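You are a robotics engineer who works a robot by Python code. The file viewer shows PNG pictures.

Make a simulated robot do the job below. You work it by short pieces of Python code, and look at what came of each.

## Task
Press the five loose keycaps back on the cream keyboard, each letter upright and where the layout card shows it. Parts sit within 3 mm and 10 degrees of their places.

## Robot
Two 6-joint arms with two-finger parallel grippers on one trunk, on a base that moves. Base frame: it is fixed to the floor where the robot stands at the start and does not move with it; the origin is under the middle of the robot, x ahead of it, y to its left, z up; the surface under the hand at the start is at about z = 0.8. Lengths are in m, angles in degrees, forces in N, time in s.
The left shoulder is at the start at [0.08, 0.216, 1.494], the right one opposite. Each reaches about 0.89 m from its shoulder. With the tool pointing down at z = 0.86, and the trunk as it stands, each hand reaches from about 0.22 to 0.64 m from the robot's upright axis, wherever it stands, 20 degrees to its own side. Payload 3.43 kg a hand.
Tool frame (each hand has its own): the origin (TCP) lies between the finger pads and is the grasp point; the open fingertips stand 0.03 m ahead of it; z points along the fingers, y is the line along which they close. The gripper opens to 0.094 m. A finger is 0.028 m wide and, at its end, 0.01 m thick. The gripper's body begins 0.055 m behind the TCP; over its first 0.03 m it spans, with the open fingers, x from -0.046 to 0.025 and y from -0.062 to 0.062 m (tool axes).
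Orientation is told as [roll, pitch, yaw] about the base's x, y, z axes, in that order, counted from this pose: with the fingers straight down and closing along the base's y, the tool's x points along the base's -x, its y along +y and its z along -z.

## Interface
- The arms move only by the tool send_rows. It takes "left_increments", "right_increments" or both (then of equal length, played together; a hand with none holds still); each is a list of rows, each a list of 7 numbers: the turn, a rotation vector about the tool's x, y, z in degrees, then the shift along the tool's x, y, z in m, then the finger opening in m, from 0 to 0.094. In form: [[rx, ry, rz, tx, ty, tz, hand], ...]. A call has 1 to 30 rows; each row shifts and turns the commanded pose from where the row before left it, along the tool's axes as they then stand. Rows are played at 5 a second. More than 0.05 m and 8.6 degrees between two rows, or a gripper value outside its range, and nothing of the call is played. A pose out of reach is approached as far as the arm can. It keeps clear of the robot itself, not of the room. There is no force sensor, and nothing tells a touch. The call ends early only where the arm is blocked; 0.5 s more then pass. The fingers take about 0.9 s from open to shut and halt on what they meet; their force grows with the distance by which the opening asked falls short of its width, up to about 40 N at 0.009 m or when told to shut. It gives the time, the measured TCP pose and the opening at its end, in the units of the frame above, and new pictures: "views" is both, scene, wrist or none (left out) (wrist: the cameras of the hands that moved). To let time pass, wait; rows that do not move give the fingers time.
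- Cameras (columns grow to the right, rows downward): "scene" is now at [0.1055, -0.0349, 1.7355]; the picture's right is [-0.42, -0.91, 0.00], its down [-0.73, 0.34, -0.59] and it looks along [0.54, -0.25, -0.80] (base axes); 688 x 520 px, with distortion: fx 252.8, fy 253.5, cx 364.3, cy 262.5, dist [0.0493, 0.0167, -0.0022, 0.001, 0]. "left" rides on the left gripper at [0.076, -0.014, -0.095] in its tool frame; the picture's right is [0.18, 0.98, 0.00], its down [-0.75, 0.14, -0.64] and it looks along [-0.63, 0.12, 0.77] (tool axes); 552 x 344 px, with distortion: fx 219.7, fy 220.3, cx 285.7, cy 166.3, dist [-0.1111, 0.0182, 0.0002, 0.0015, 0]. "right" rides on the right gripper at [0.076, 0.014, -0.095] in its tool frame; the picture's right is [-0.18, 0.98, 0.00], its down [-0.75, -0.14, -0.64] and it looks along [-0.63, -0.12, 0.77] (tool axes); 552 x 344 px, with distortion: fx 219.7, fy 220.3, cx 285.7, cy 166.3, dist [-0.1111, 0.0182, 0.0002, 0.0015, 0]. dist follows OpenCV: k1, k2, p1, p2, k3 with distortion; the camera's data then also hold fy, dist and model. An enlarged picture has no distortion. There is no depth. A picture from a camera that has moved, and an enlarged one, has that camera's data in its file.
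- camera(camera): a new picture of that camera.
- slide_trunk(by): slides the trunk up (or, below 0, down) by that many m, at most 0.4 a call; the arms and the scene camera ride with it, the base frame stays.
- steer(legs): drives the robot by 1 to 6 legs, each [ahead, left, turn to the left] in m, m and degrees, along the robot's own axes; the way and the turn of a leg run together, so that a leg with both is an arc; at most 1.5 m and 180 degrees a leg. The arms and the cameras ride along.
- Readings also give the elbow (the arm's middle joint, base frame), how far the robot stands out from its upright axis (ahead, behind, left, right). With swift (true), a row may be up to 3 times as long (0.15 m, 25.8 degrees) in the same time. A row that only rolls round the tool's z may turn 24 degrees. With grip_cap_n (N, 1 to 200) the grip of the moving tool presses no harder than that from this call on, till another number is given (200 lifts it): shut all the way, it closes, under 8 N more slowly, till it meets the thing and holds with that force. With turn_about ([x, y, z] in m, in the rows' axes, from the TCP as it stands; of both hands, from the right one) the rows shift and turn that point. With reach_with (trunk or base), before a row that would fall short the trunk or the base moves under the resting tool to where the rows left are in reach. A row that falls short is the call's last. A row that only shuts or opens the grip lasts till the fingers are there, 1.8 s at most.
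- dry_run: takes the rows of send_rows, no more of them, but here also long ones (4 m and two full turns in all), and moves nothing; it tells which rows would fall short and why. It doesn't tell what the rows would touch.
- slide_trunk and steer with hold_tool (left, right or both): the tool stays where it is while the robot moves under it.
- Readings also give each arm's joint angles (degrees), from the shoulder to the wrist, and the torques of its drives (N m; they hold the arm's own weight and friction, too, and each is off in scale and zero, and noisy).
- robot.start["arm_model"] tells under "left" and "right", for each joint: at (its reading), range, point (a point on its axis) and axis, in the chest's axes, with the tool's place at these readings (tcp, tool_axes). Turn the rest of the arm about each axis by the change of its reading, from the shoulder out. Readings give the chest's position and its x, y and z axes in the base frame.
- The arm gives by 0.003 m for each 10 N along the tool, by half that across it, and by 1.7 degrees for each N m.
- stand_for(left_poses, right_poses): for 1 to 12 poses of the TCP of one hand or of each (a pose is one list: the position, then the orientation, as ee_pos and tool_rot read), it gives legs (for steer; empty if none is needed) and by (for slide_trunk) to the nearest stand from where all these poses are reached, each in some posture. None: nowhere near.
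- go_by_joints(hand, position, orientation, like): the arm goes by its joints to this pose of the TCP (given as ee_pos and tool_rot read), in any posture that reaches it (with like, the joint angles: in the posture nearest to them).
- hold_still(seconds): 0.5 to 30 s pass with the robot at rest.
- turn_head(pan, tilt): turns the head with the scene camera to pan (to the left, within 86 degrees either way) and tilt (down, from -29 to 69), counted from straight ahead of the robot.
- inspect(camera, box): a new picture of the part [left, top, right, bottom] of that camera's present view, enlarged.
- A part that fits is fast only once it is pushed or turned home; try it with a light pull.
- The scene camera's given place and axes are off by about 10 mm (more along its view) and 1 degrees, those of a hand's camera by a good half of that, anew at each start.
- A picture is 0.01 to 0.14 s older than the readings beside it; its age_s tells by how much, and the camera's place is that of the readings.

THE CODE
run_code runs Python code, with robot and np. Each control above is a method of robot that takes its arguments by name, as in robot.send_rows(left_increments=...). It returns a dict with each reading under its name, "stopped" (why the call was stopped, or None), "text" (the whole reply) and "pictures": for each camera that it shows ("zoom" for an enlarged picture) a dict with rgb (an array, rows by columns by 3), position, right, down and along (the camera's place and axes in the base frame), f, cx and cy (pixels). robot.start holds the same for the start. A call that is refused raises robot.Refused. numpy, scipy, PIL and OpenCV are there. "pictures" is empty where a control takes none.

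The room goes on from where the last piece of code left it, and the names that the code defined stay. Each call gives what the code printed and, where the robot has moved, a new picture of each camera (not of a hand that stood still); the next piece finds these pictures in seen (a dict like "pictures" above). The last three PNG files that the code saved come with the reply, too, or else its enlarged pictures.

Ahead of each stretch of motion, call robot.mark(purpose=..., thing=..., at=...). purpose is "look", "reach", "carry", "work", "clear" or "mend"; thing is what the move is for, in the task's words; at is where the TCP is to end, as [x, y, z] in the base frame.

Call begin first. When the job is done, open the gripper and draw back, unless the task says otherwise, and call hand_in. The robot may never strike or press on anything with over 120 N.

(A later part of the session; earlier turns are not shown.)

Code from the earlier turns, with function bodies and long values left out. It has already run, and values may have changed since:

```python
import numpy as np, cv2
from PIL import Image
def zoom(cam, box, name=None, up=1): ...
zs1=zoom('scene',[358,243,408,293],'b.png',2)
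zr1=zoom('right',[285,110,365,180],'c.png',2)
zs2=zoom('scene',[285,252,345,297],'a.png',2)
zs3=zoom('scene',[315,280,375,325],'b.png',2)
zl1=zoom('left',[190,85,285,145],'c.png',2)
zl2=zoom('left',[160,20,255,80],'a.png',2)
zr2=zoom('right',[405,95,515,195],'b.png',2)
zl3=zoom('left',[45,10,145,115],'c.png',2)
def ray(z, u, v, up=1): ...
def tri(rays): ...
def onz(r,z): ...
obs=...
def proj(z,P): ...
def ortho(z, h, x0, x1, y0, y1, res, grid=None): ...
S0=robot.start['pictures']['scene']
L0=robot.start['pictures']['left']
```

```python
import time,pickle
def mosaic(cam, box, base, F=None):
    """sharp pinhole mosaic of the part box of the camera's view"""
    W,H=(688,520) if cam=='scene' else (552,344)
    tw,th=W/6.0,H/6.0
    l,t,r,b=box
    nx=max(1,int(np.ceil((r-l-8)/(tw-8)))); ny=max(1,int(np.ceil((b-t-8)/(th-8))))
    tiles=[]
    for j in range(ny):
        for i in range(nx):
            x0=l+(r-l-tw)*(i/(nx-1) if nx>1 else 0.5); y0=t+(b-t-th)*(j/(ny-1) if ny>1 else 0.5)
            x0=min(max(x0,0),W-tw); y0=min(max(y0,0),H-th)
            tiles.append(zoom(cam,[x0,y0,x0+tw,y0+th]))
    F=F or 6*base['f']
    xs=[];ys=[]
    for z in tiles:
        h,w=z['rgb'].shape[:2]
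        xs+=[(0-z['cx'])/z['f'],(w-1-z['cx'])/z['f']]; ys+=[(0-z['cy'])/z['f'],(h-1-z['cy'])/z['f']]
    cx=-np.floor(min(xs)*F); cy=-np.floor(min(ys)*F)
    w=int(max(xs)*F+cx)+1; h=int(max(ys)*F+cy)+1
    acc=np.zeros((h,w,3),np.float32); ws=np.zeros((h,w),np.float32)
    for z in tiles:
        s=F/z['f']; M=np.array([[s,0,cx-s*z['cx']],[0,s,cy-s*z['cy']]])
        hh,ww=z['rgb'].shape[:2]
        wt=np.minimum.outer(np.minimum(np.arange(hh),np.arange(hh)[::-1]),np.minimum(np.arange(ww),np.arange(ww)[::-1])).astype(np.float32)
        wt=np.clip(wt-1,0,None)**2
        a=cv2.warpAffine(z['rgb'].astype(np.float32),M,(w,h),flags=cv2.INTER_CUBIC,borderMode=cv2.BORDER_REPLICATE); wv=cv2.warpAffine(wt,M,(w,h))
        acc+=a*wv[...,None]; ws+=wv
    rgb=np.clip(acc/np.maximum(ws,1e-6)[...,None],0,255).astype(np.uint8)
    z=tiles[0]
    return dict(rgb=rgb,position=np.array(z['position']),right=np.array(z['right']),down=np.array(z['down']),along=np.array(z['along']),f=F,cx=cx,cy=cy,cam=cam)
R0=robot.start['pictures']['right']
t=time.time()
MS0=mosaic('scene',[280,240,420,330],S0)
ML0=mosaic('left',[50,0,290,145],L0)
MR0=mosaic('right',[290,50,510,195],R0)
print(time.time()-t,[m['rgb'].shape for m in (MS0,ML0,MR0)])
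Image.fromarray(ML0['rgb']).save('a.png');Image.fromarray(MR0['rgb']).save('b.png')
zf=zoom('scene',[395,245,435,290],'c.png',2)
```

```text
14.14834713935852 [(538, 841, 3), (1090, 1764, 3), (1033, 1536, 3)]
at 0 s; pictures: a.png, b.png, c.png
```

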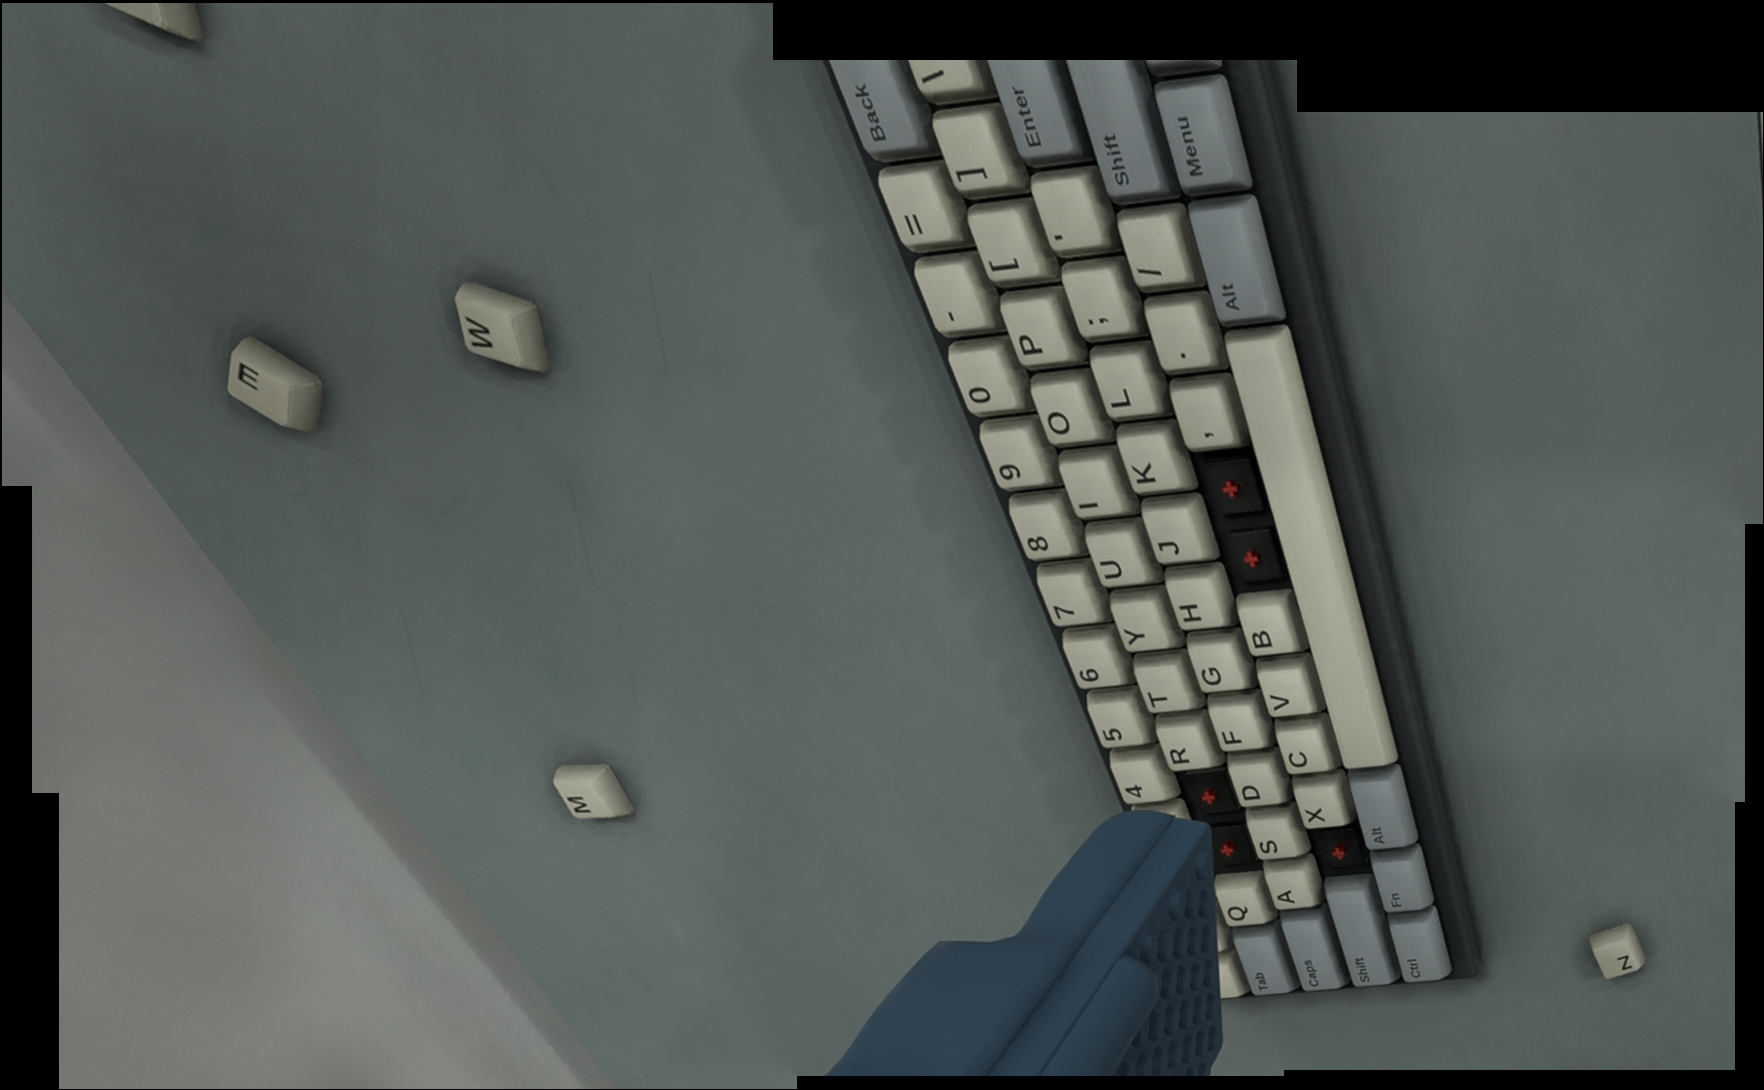

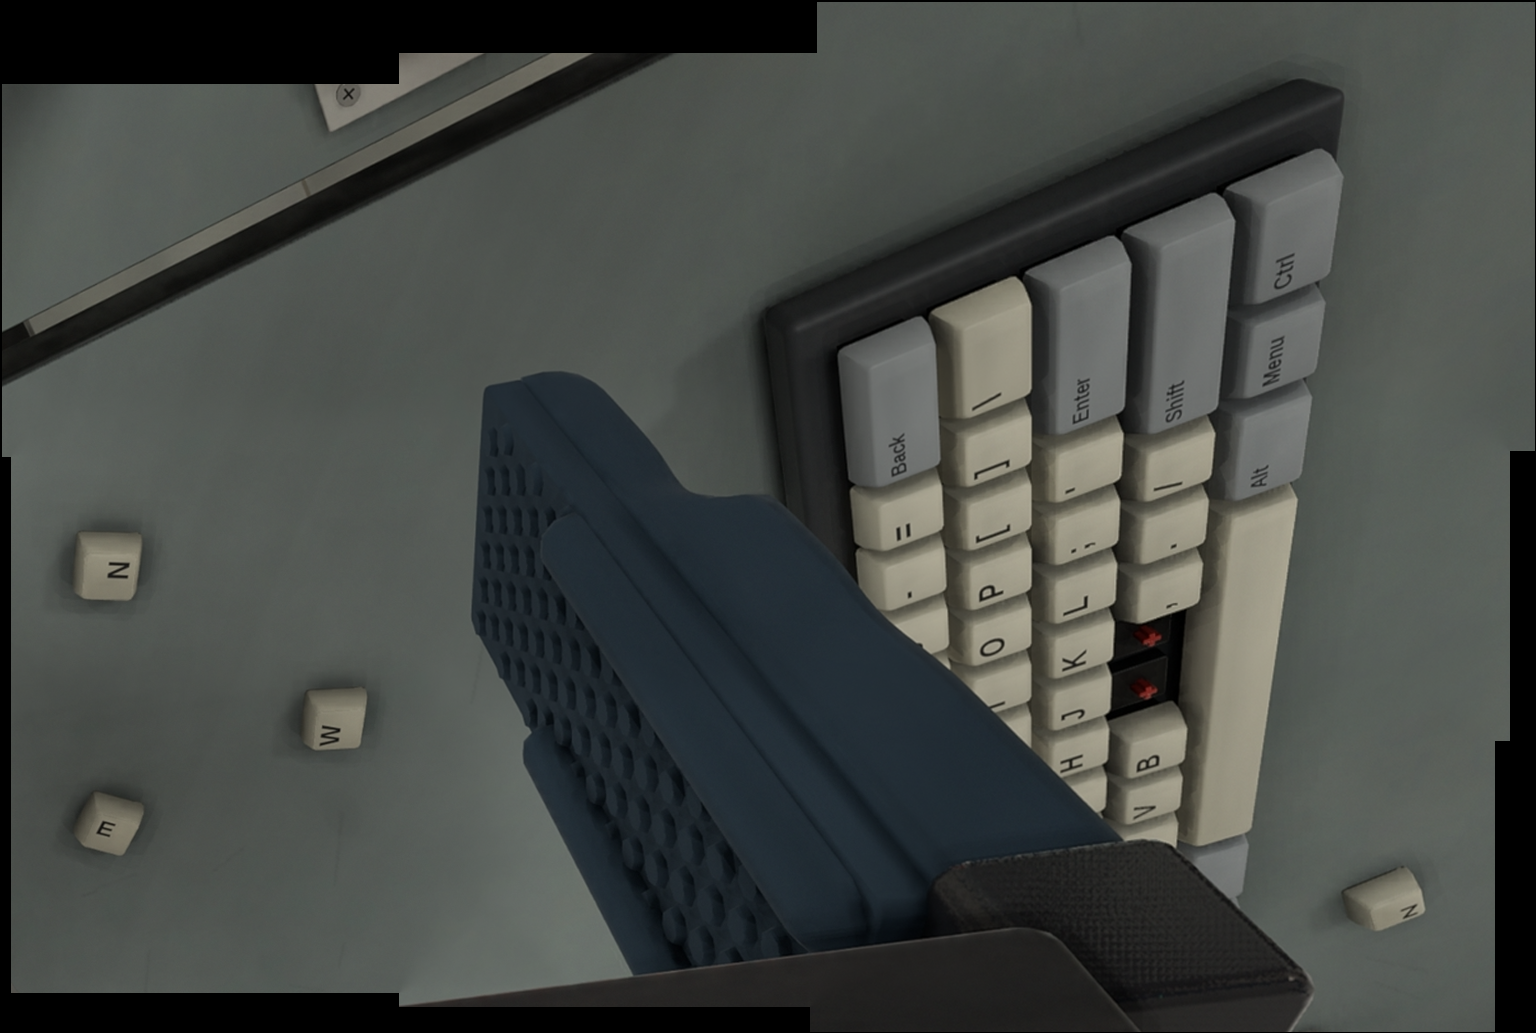

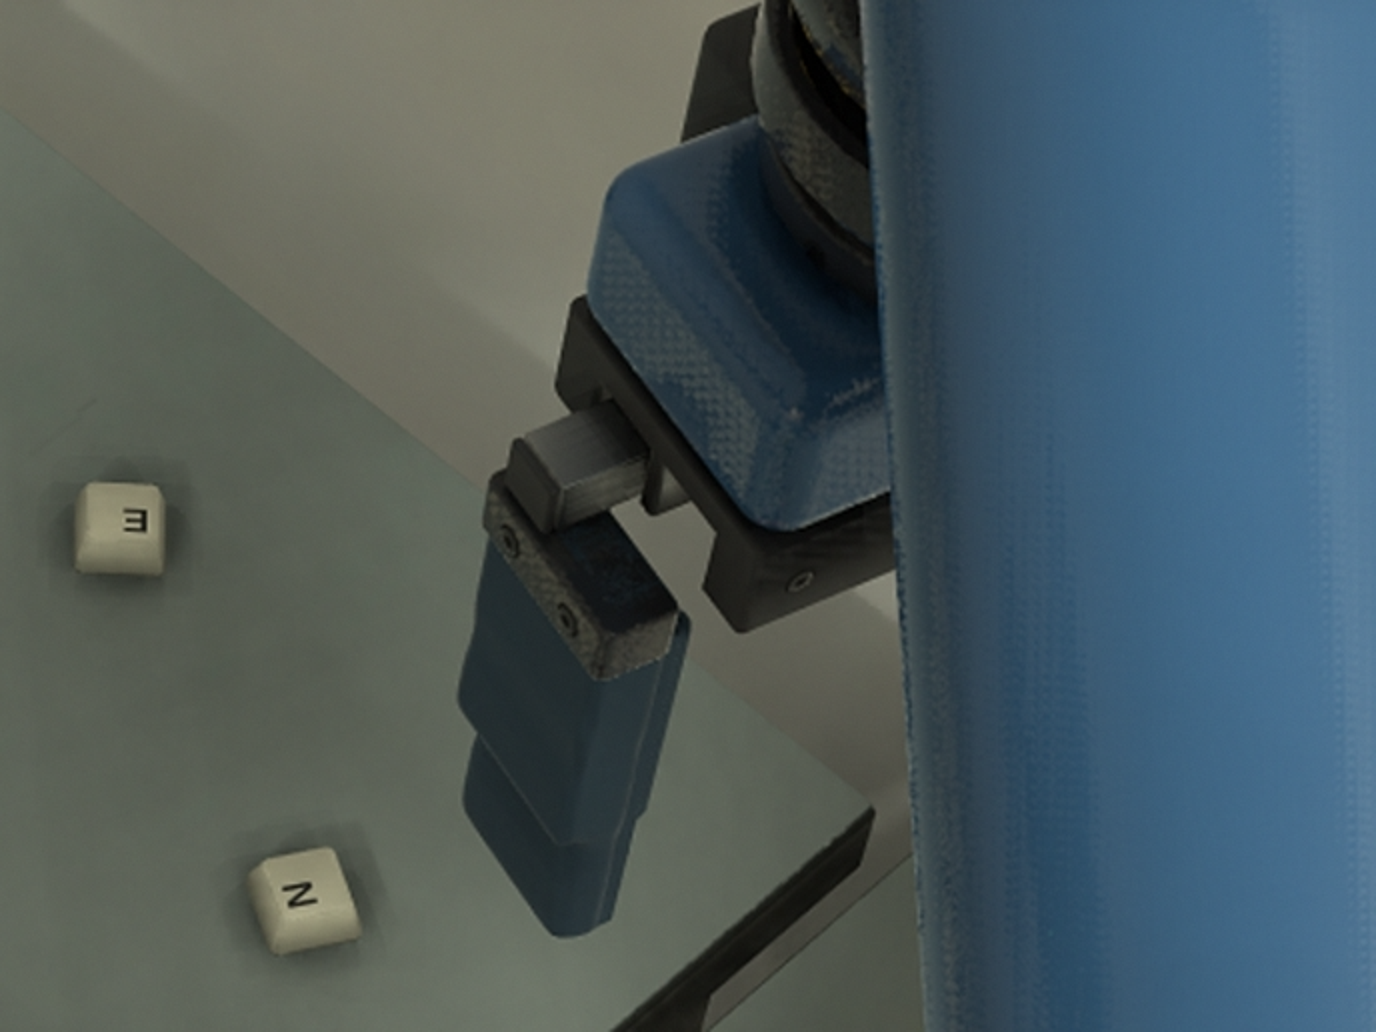

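```python
from scipy.spatial.transform import Rotation as Rot
from scipy.optimize import least_squares
U=0.01905
KEY={}
for i,c in enumerate("`1234567890-="): KEY[c]=(0.5+i,0)
for i,c in enumerate("QWERTYUIOP[]"): KEY[c]=(2.0+i,1)
for i,c in enumerate("ASDFGHJKL;'"): KEY[c]=(2.25+i,2)
for i,c in enumerate("ZXCVBNM,./"): KEY[c]=(2.75+i,3)
def kxy(c): return np.array([(KEY[c][0]-7.5)*U,(2-KEY[c][1])*U])
LEG=[c for c in "1234567890=QRTYUIOP[]ASDFGHJKLXCVB/"]
off=np.array([-0.0027,0.003])
def conv(z,m,u,v,up):
    p,d=ray(z,u,v,up); return proj(m,p+d)
def Hfrom(d): 
    return cv2.findHomography(np.array([kxy(c)+off for c in d]),np.array(list(d.values()),float))[0]
HL=Hfrom({'4':(1133,791),'X':(1315,815),'=':(913,224),'/':(1150,271),'B':(1262,639),'Q':(1237,912)})
HR=Hfrom({'=':(903,531),'/':(1168,486),'V':(1144,811),'H':(1072,762),'O':(992,647)})
HS=Hfrom({'1':conv(zs2,MS0,928,310,2),'X':conv(zs2,MS0,821,612,2),'=':conv(zs3,MS0,946,369,2),'/':conv(zs3,MS0,641,501,2),'H':conv(zs3,MS0,434,138,2)})
def rectH(m,H,x0,x1,y0,y1,res):
    A=np.array([[res,0,x0],[0,-res,y1],[0,0,1]])
    return cv2.warpPerspective(m['rgb'],H@A,(int((x1-x0)/res),int((y1-y0)/res)),flags=cv2.INTER_CUBIC|cv2.WARP_INVERSE_MAP)
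ims=[rectH(m,H,-0.16,0.16,-0.06,0.06,0.0002) for m,H in ((MS0,HS),(ML0,HL),(MR0,HR))]
Image.fromarray(np.vstack(ims)).save('a.png')
```

```text
at 0 s; pictures: a.png
```

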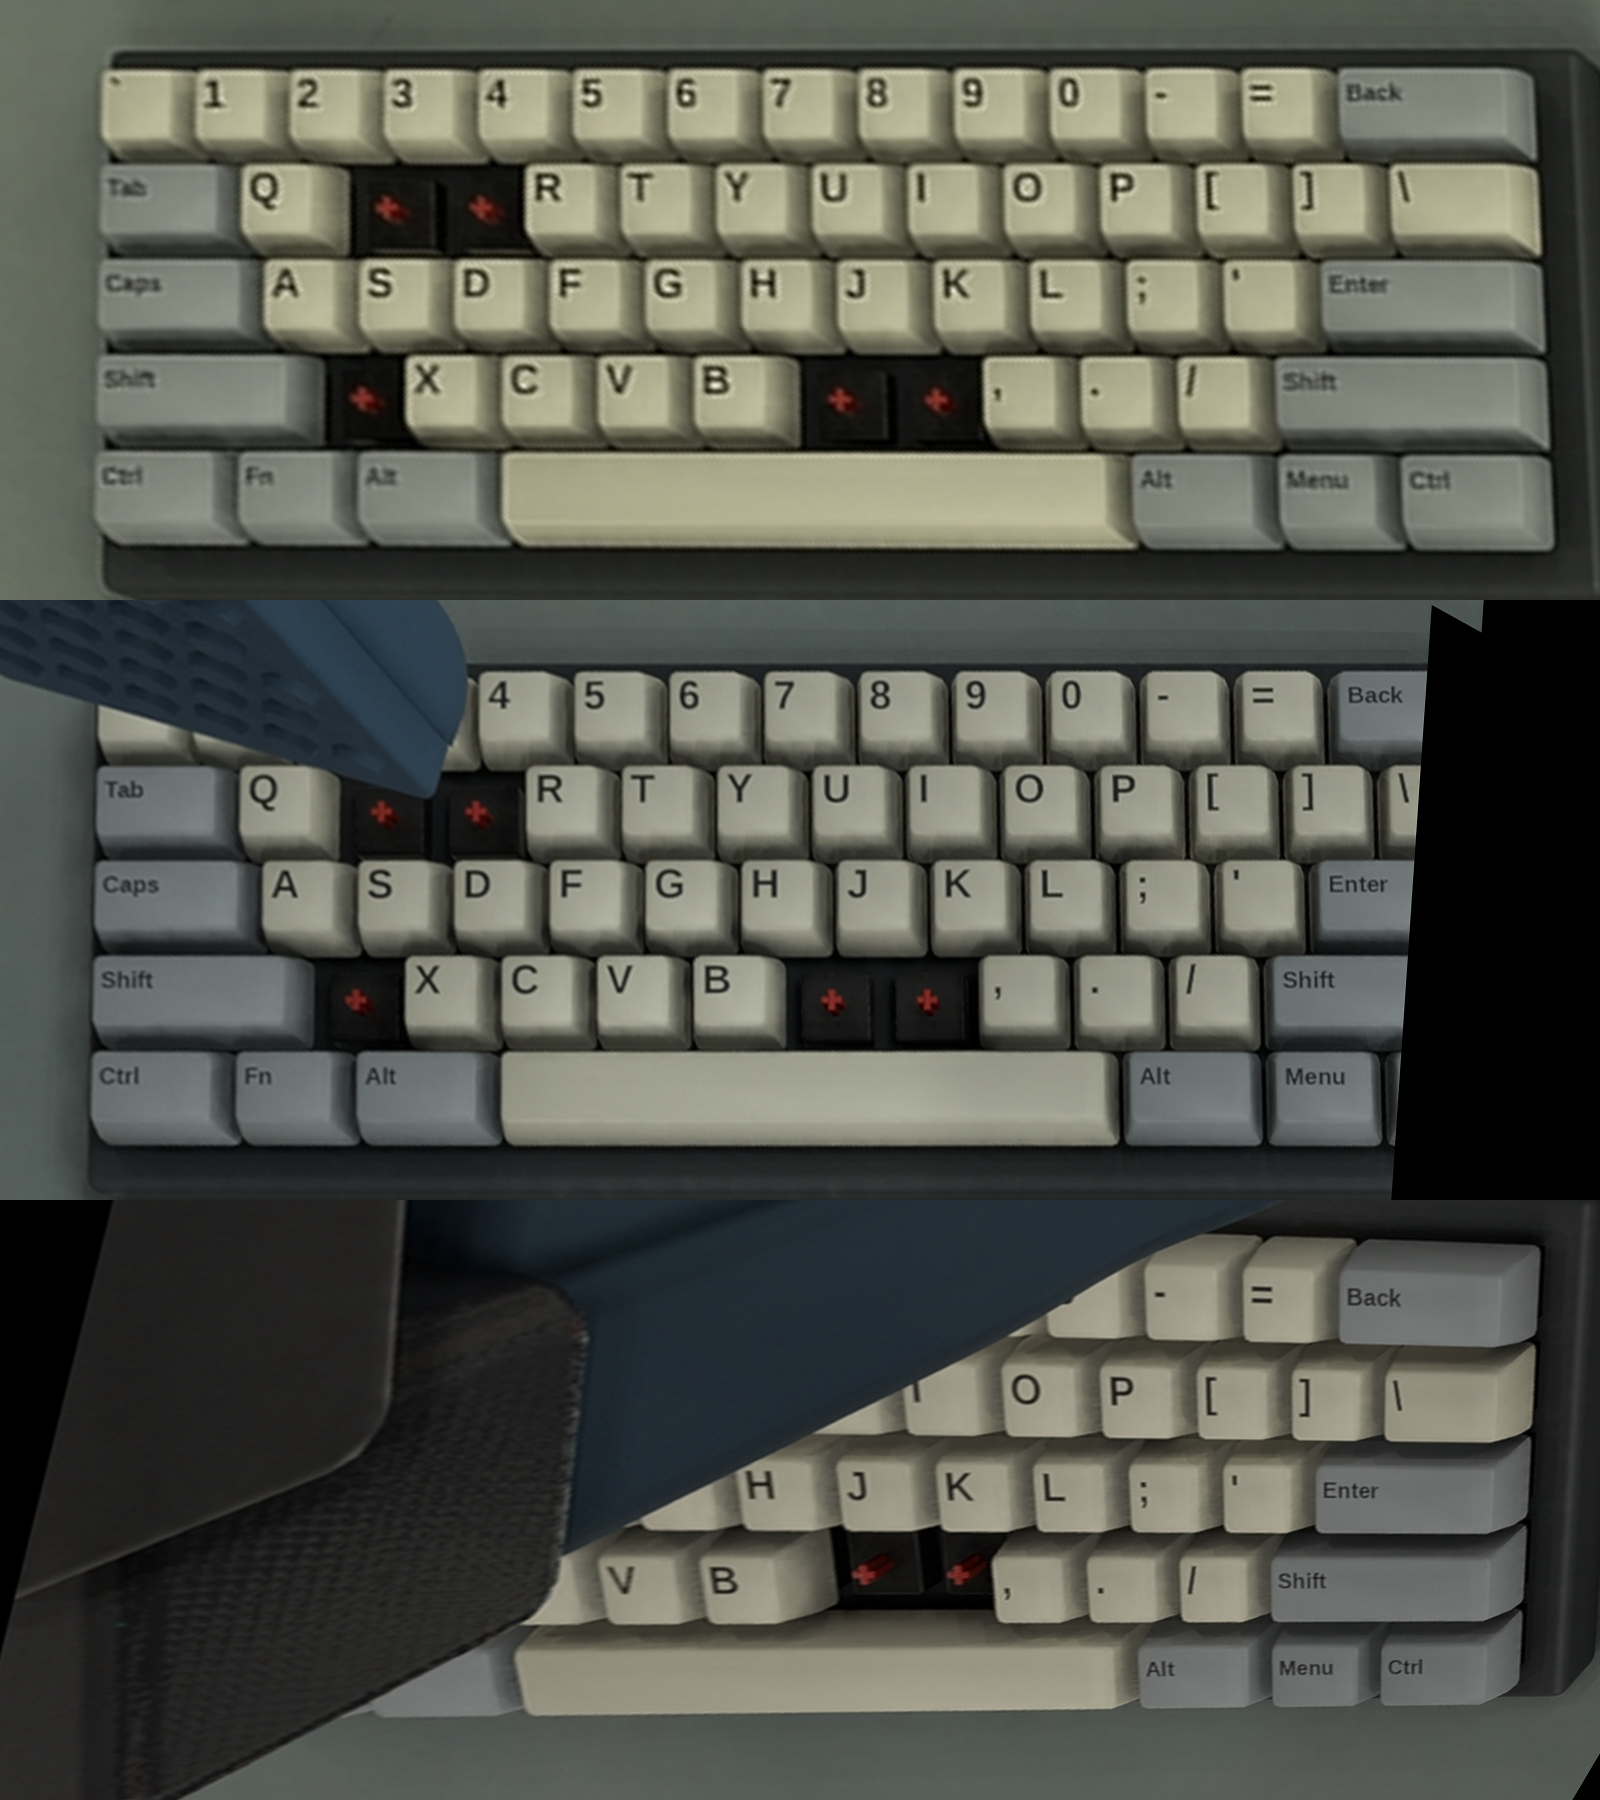

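```python
def dark_centroid(im,c0,rad,res,dbg=None):
    g=cv2.cvtColor(im,cv2.COLOR_RGB2GRAY).astype(np.float32)
    g=cv2.GaussianBlur(g,(0,0),0.7)
    k=int(0.0022/res)|1
    bg=cv2.morphologyEx(g,cv2.MORPH_CLOSE,cv2.getStructuringElement(cv2.MORPH_ELLIPSE,(k,k)))
    d=1-g/np.maximum(bg,1)
    mask=((d>0.28)&(bg>70)).astype(np.uint8)
    n,lab,st,ce=cv2.connectedComponentsWithStats(mask)
    sel=np.zeros_like(mask); ok=False
    for i in range(1,n):
        x,y,w,h,a=st[i]
        if a*res*res<0.6e-6: continue
        if np.hypot(*(ce[i]-c0))*res<rad:
            if x==0 or y==0 or x+w>=im.shape[1] or y+h>=im.shape[0] or max(w,h)*res>0.0085: return None
            sel|=(lab==i).astype(np.uint8); ok=True
    if not ok: return None
    sel=cv2.dilate(sel,np.ones((5,5),np.uint8))
    w=np.clip(d-0.08,0,None)*sel
    # reject when the surroundings are not cream
    ring=(cv2.dilate(sel,np.ones((9,9),np.uint8))-sel)>0
    px=im[ring].astype(float)
    if np.mean(px[:,2]>px[:,0]+6)>0.03: return None
    yy,xx=np.mgrid[:im.shape[0],:im.shape[1]]
    return np.array([(w*xx).sum(),(w*yy).sum()])/w.sum()
def legends(m,H,keys=LEG,offs=None):
    out={};res=0.0001;r=0.0055
    for c in keys:
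        p=kxy(c)+(offs[c] if offs and c in offs else off)
        im=rectH(m,H,p[0]-r,p[0]+r+1e-9,p[1]-r,p[1]+r+1e-9,res)
        if (im.sum(2)==0).mean()>0.002: continue
        q=dark_centroid(im,np.array([r/res,r/res]),0.0022,res)
        if q is None: continue
        v=H@np.array([p[0]-r+q[0]*res,p[1]+r-q[1]*res,1]); out[c]=v[:2]/v[2]
    return out
def stem_px(m,uv,rad):
    u,v=int(uv[0]),int(uv[1]); rad=int(rad)
    if u-rad<0 or v-rad<0: return None
    a=m['rgb'][v-rad:v+rad+1,u-rad:u+rad+1].astype(np.float32)
    if a.shape[:2]!=(2*rad+1,2*rad+1): return None
    red=cv2.GaussianBlur(a[...,0],(0,0),0.6); mask=(a[...,0]>1.7*a[...,1])&(a[...,0]>50)
    if mask.sum()<10: return None
    top=np.percentile(red[mask],90)
    w=np.clip(red-0.78*top,0,0.15*top)*mask
    yy,xx=np.mgrid[:a.shape[0],:a.shape[1]]
    return np.array([(w*xx).sum(),(w*yy).sum()])/w.sum()+[u-rad,v-rad]
def draw(m,name,pts=None,box=None,up=1):
    im=m['rgb'].copy()
    if up!=1: im=cv2.resize(im,None,fx=up,fy=up,interpolation=cv2.INTER_CUBIC)
    for k,p in (pts if pts is not None else m['obs']).items():
        q=(np.array(p)+0.5)*up-0.5
        cv2.drawMarker(im,(int(round(q[0])),int(round(q[1]))),(0,255,255),cv2.MARKER_CROSS,9,1)
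    if box: im=im[box[1]*up:box[3]*up,box[0]*up:box[2]*up]
    Image.fromarray(im).save(name)
MS0['obs']=legends(MS0,HS);ML0['obs']=legends(ML0,HL);MR0['obs']=legends(MR0,HR,keys=list("=OP[]HJKLVB/"))
for k,(z,u,v) in {'sM':(zs3,450,330),'sN':(zs3,387,263),'sZ':(zs2,766,581),'sW':(zs2,944,485),'sE':(zs2,1004,546)}.items():
    MS0['obs'][k]=stem_px(MS0,conv(z,MS0,u,v,2),8)
for k,uv in {'sM':(1230,489),'sN':(1251,559),'sZ':(1338,852),'sW':(1227,849),'sE':(1208,796)}.items(): ML0['obs'][k]=stem_px(ML0,uv,14)
for k,uv in {'sM':(1152,637),'sN':(1148,690)}.items(): MR0['obs'][k]=stem_px(MR0,uv,16)
print([len(m['obs']) for m in (MS0,ML0,MR0)])
draw(MS0,'a.png',box=(100,80,620,540),up=2);draw(ML0,'b.png',box=(850,100,1450,1000),up=2);draw(MR0,'c.png',box=(850,430,1300,850),up=2)
```

```text
[40, 34, 13]
at 0 s; pictures: a.png, b.png, c.png
```

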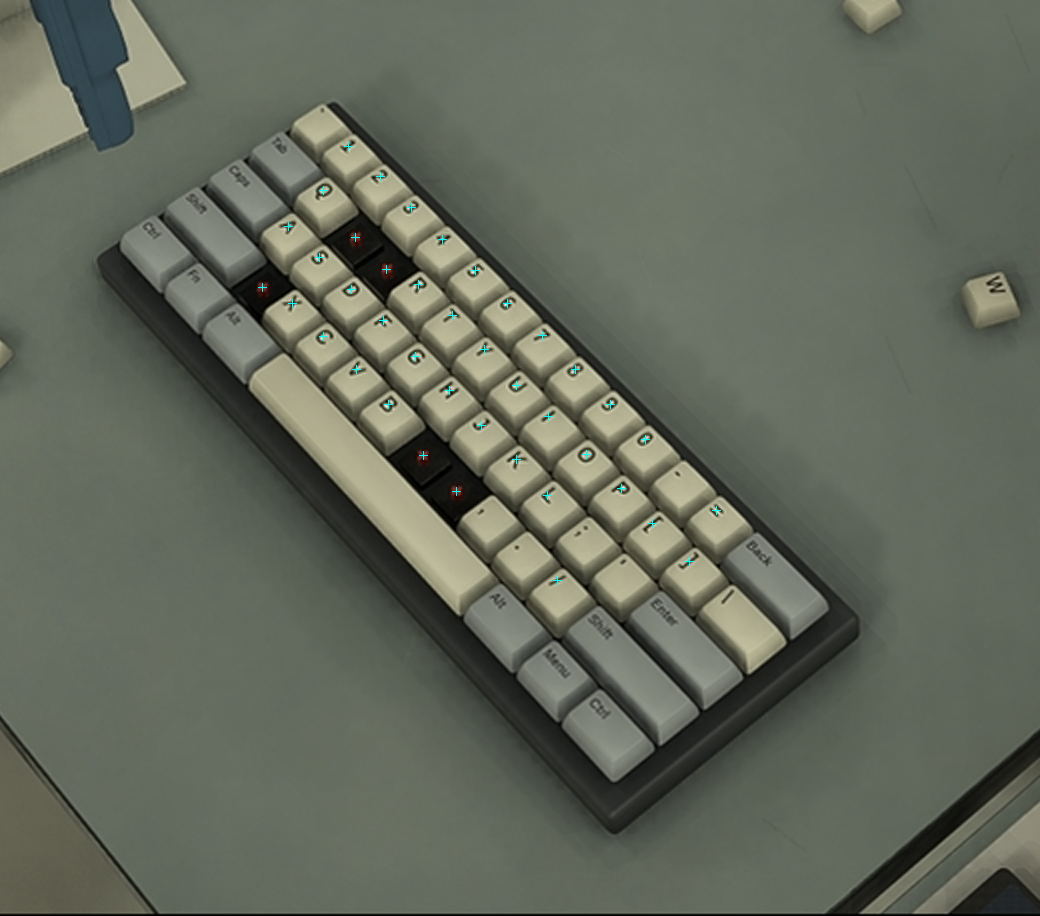

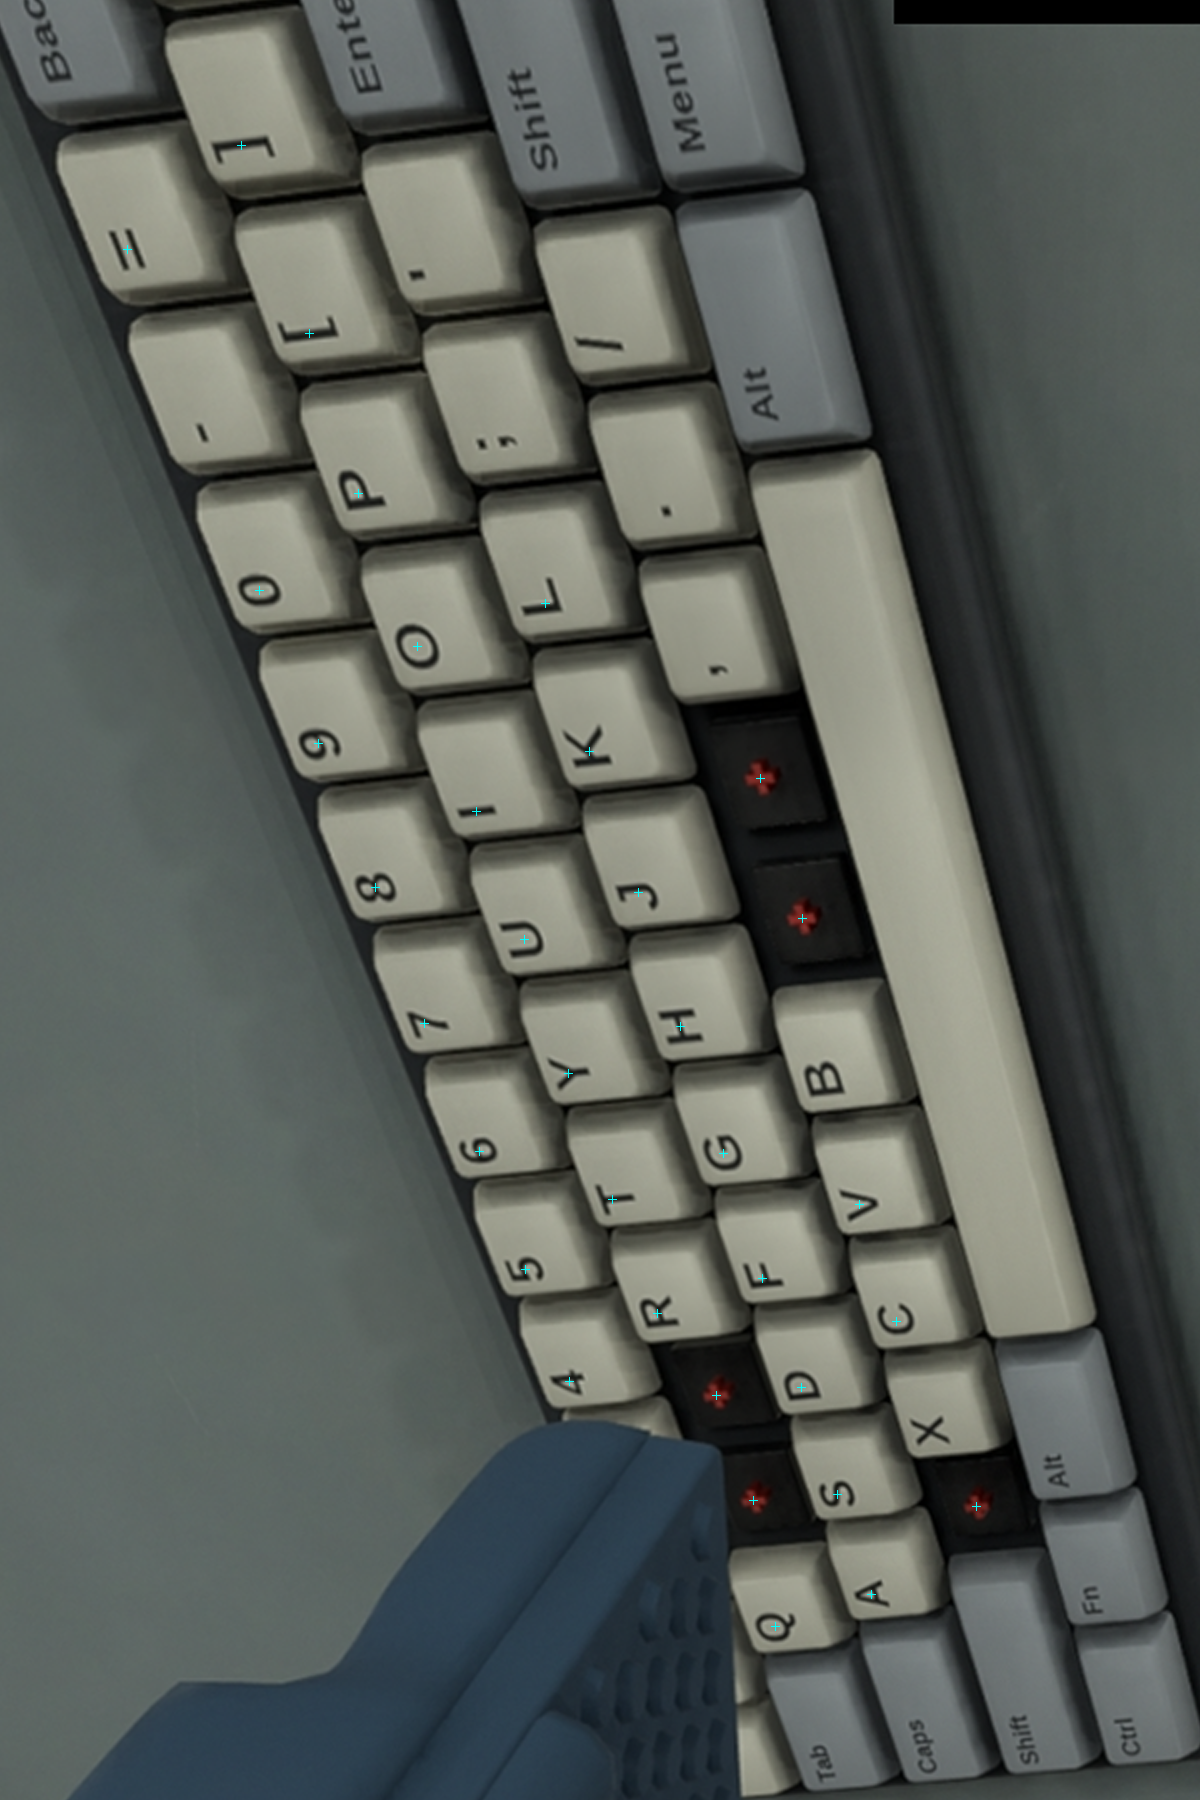

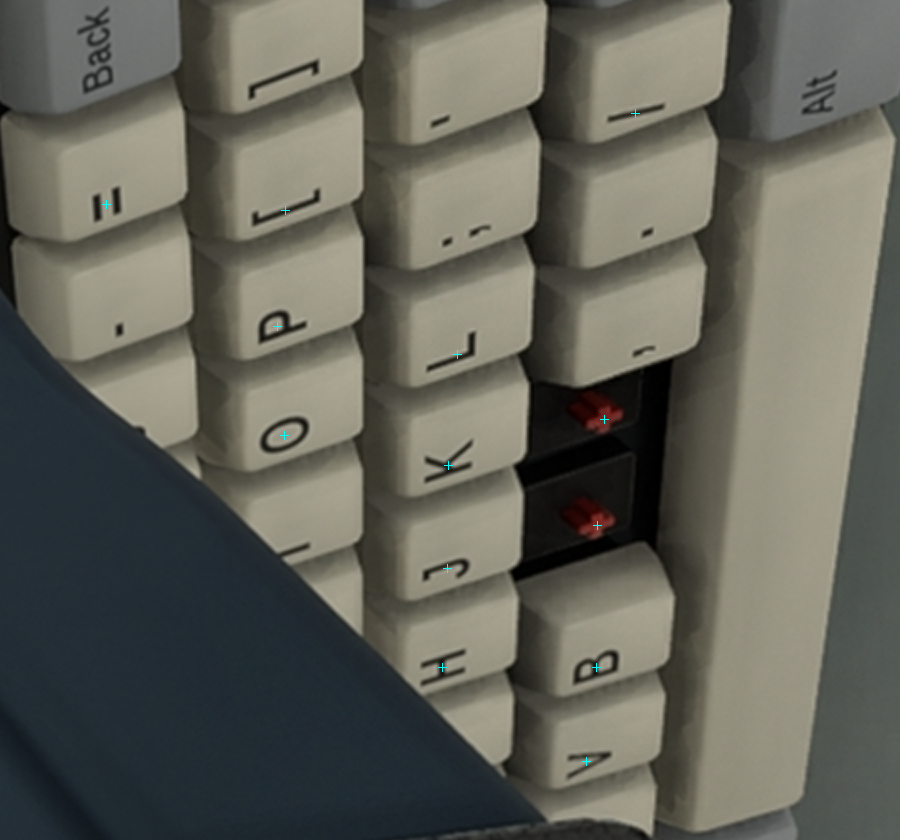

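```python
def Hplane(m,O,ex,ey):
    K=np.array([[m['f'],0,m['cx']],[0,m['f'],m['cy']],[0,0,1]])
    Rm=np.array([m['right'],m['down'],m['along']])
    return K@Rm@np.column_stack([ex,ey,np.array(O)-m['position']])
def cap_legend(m,uv,z=0.81):
    P=onz(ray(m,*uv),z); H=Hplane(m,P,[0,-1,0],[1,0,0]); r=0.006;res=0.0001
    im=rectH(m,H,-r,r+1e-9,-r,r+1e-9,res)
    q=dark_centroid(im,np.array([r/res,r/res]),0.0022,res)
    if q is None: return None
    v=H@np.array([-r+q[0]*res,r-q[1]*res,1]); return v[:2]/v[2]
for k,(z,u,v) in {'cZ':(zs2,195,698),'cW':(zs1,618,704),'cE':(zs1,849,509),'cM':(zs1,405,196),'cN':(zs1,997,846)}.items():
    MS0['obs'][k]=cap_legend(MS0,conv(z,MS0,u,v,2))
for k,uv in {'cZ':(1625,962),'cW':(480,333),'cE':(248,376),'cM':(577,804)}.items(): ML0['obs'][k]=cap_legend(ML0,uv)
for k,uv in {'cZ':(1410,911),'cW':(330,734),'cE':(106,829),'cN':(118,570)}.items(): MR0['obs'][k]=cap_legend(MR0,uv)
for m in (MS0,ML0,MR0):
    print({k:v for k,v in m['obs'].items() if k[0]=='c'}); m['obs']={k:v for k,v in m['obs'].items() if v is not None}; m['epoch']=0
def corrected(m,he,dv=None):
    Rc=np.column_stack([m['right'],m['down'],m['along']])
    u,_,vt=np.linalg.svd(Rc); Rc=u@vt
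    p=m['position']+Rc@he[3:]; R=Rc@Rot.from_rotvec(he[:3]).as_matrix()
    if dv is not None:
        p=p+dv[3:]; R=Rot.from_rotvec(dv[:3]).as_matrix()@R
    o=dict(m); o.update(position=p,right=R[:,0],down=R[:,1],along=R[:,2]); return o
class PS:
    def __init__(s): s.i={};s.x=[];s.m=[];s.s=[]
    def add(s,n,x0,sig,mean=None):
        x0=np.atleast_1d(np.array(x0,float)); a=len(s.x); s.i[n]=slice(a,a+len(x0)); s.x+=list(x0)
        s.m+=list(x0 if mean is None else np.broadcast_to(mean,x0.shape)); s.s+=list(np.broadcast_to(sig,x0.shape))
SOL={}
def kbR(k): return Rot.from_euler('xyz',k[3:]).as_matrix()
def BA(views,vs=(0.0012,0.0003),verbose=True,flat=0.1):
    ps=PS(); g=lambda n,d: SOL.get(n,d)
    for c,(a,b) in {'scene':(1,0.008),'left':(0.5,0.004),'right':(0.5,0.004)}.items():
        ps.add('he_'+c,g('he_'+c,np.zeros(6)),[np.radians(a)]*3+[b]*3,0)
    kb0=np.array([0.67,-0.15,0.83,0,0,np.radians(196)])
    ps.add('kb',g('kb',kb0),[1,1,1,flat,0.001,1],kb0)
    ps.add('scale',g('scale',1.0),0.0005,1.0); ps.add('hs',g('hs',0.005),0.01)
    ps.add('zc',g('zc',0.81),0.1)
    names=set(k for m in views for k in m['obs'])
    for n in sorted(names):
        if len(n)==1: ps.add('o'+n,g('o'+n,off),0.0007,off)
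        elif n[0]=='c': ps.add(n,g(n,onz(ray([m for m in views if n in m['obs']][0],*[m for m in views if n in m['obs']][0]['obs'][n]),0.81)[:2]),1)
    for i,m in enumerate(views): ps.add('v%d'%i,m.get('dv',np.zeros(6)),[m.get('vs',vs)[0]]*3+[m.get('vs',vs)[1]]*3,0)
    mean=np.array(ps.m);sig=np.array(ps.s)
    def pt(x,n,Rk):
        G=lambda n:x[ps.i[n]]
        if len(n)==1: q=np.r_[kxy(n)*G('scale')+G('o'+n),0]
        elif n[0]=='s': q=np.r_[kxy(n[1])*G('scale'),-G('hs')]
        else: return np.r_[G(n),G('zc')]
        return G('kb')[:3]+Rk@q
    def res(x,split=False):
        Rk=kbR(x[ps.i['kb']]); P={n:pt(x,n,Rk) for n in names}; out=[]
        for i,m in enumerate(views):
            c=corrected(m,x[ps.i['he_'+m['cam']]],x[ps.i['v%d'%i]])
            ks=list(m['obs']); Pk=np.array([P[k] for k in ks]); e=proj(c,Pk)-np.array([m['obs'][k] for k in ks])
            dist=np.linalg.norm(Pk-c['position'],axis=1)
            s=np.hypot(0.25,0.00006*m['f']/dist)*np.array([2.0 if k[0]=='s' and len(k)>1 else 1 for k in ks])
            out.append(e if split else (e/s[:,None]).ravel())
        if split: return out
        return np.concatenate(out+[(x-mean)/sig])
    r=least_squares(res,np.array(ps.x),loss='soft_l1',f_scale=2.0,x_scale=np.minimum(sig,0.01))
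    cov=np.linalg.inv(r.jac.T@r.jac); sd=np.sqrt(np.diag(cov))
    for n,s in ps.i.items():
        if n[0]=='v': views[int(n[1:])]['dv']=r.x[s].copy()
        else: SOL[n]=r.x[s].copy()
    if verbose:
        for n,s in ps.i.items():
            if n[0]=='o': continue
            v=r.x[s].copy();e=sd[s].copy()
            if n[:2]=='he' or n[0]=='v': f=np.array([57.296]*3+[1000]*3)
            elif n=='kb': f=np.array([1000]*3+[57.296]*3)
            else: f=1000
            if n[0]=='v': print(n,views[int(n[1:])]['cam'],np.round(v*f,2),'rms px %.2f n %d'%(np.sqrt((res(r.x,True)[int(n[1:])]**2).mean()),len(views[int(n[1:])]['obs'])))
            else: print(n,np.round(v*f,2),'+-',np.round(e*f,2))
    return r
def cor(m): return corrected(m,SOL['he_'+m['cam']],m.get('dv'))
VIEWS=[MS0,ML0,MR0]
r=BA(VIEWS)
```

```text
{'cZ': array([ 82.1151, 253.6461]), 'cW': array([599.0635, 222.015 ]), 'cE': array([665.1949, 165.8828]), 'cM': array([536.9953,  76.1353]), 'cN': array([706.5919, 262.6974])}
{'cZ': array([1624.5659,  962.1735]), 'cW': array([478.9605, 334.2837]), 'cE': array([245.7817, 374.4722]), 'cM': array([578.9083, 804.7435])}
{'cZ': array([1409.1493,  910.9851]), 'cW': array([329.4042, 734.8856]), 'cE': array([104.1917, 828.1183]), 'cN': array([117.9536, 569.889 ])}
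he_scene [ 0.88 -0.39  1.11 -2.01  2.72  5.83] +- [0.15 0.25 0.27 4.38 3.34 3.32]
he_left [ 0.33  0.3   0.22  6.52  1.2  -3.35] +- [0.17 0.23 0.26 3.75 2.93 3.08]
he_right [ 0.05  0.06  0.31 -5.88  0.84  3.  ] +- [0.14 0.22 0.26 3.73 3.   3.11]
kb [ 675.12 -148.77  825.35    0.19    0.01  196.24] +- [2.99 4.01 3.02 0.14 0.05 0.33]
scale [999.99] +- [0.5]
hs [5.27] +- [0.15]
zc [804.57] +- [3.03]
cE [ 672.4  -418.72] +- [3.25 4.1 ]
cM [ 794.8  -370.15] +- [3.21 4.41]
cN [ 583.42 -403.37] +- [3.18 3.92]
cW [ 649.43 -349.12] +- [3.11 4.  ]
cZ [790.46  -0.01] +- [3.23 4.34]
v0 scene [ 0.   -0.01 -0.    0.    0.   -0.01] rms px 0.24 n 45
v1 left [ 0.01  0.01  0.   -0.01  0.03  0.02] rms px 0.17 n 38
v2 right [ 0.    0.   -0.    0.01 -0.03 -0.01] rms px 0.16 n 17
at 0 s; pictures: none, as the robot has not moved
```

```python
rows=[]
for m in (MS0,ML0,MR0):
    c=cor(m); row=[]
    for n in ['cW','cE','cZ','cN','cM']:
        H=Hplane(c,np.r_[SOL[n],SOL['zc']],[0,-1,0],[1,0,0])
        im=rectH(c,H,-0.018,0.018+1e-9,-0.018,0.018+1e-9,0.0001).copy()
        cv2.putText(im,n,(5,20),0,0.7,(255,255,0),2); row.append(im)
    rows.append(np.hstack(row))
Image.fromarray(np.vstack(rows)).save('a.png')
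```

```text
at 0 s; pictures: a.png
```

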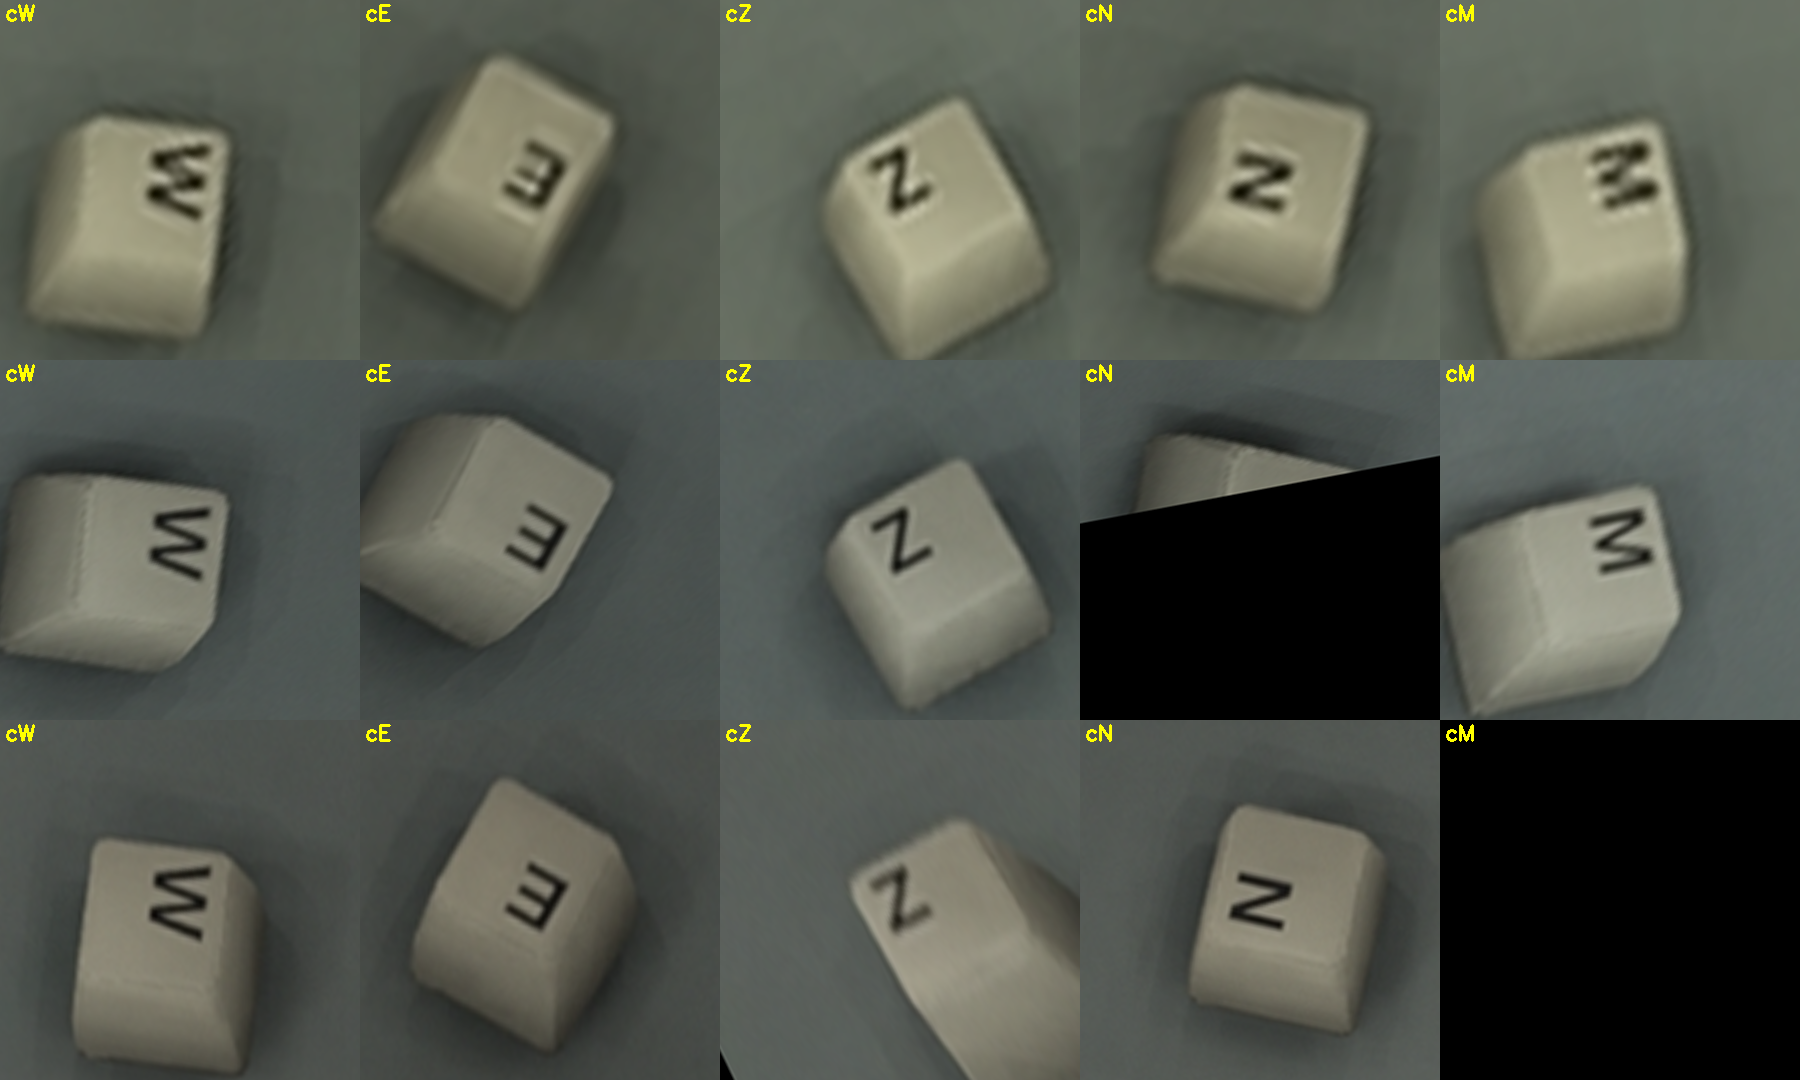

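```python
za=zoom('scene',[270,330,450,490],'a.png',2)
zb=zoom('left',[280,0,552,200],'b.png',2)
zc_=zoom('scene',[420,230,580,350],'c.png',2)
def cap_pose(n,up_deg,z): return list(np.r_[SOL['c'+n],z])+[0,0,up_deg]
UP={'W':-96,'M':-78,'E':150,'Z':30,'N':78}
def key_xyz(c): return SOL['kb'][:3]+kbR(SOL['kb'])@np.r_[kxy(c),0]
poses=[cap_pose(n,UP[n],0.83) for n in UP]+[list(key_xyz(n)+[0,0,0.03])+[0,0,-74] for n in UP]
print(np.array(poses))
print(robot.stand_for(right_poses=[[float(a) for a in p] for p in poses])['text'])
```

```text
[[  0.6494  -0.3491   0.83     0.       0.     -96.    ]
 [  0.7948  -0.3702   0.83     0.       0.     -78.    ]
 [  0.6724  -0.4187   0.83     0.       0.     150.    ]
 [  0.7905  -0.       0.83     0.       0.      30.    ]
 [  0.5834  -0.4034   0.83     0.       0.      78.    ]
 [  0.7627  -0.1431   0.8554   0.       0.     -74.    ]
 [  0.6469  -0.1371   0.8553   0.       0.     -74.    ]
 [  0.7445  -0.1484   0.8554   0.       0.     -74.    ]
 [  0.7567  -0.1052   0.8553   0.       0.     -74.    ]
 [  0.6652  -0.1318   0.8553   0.       0.     -74.    ]]
legs: [[0.75, 0.225, 0.0], [0.0, 0.0, -60.0]]
by: -0.1
at 0 s; pictures: scene, a.png, b.png, c.png
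```

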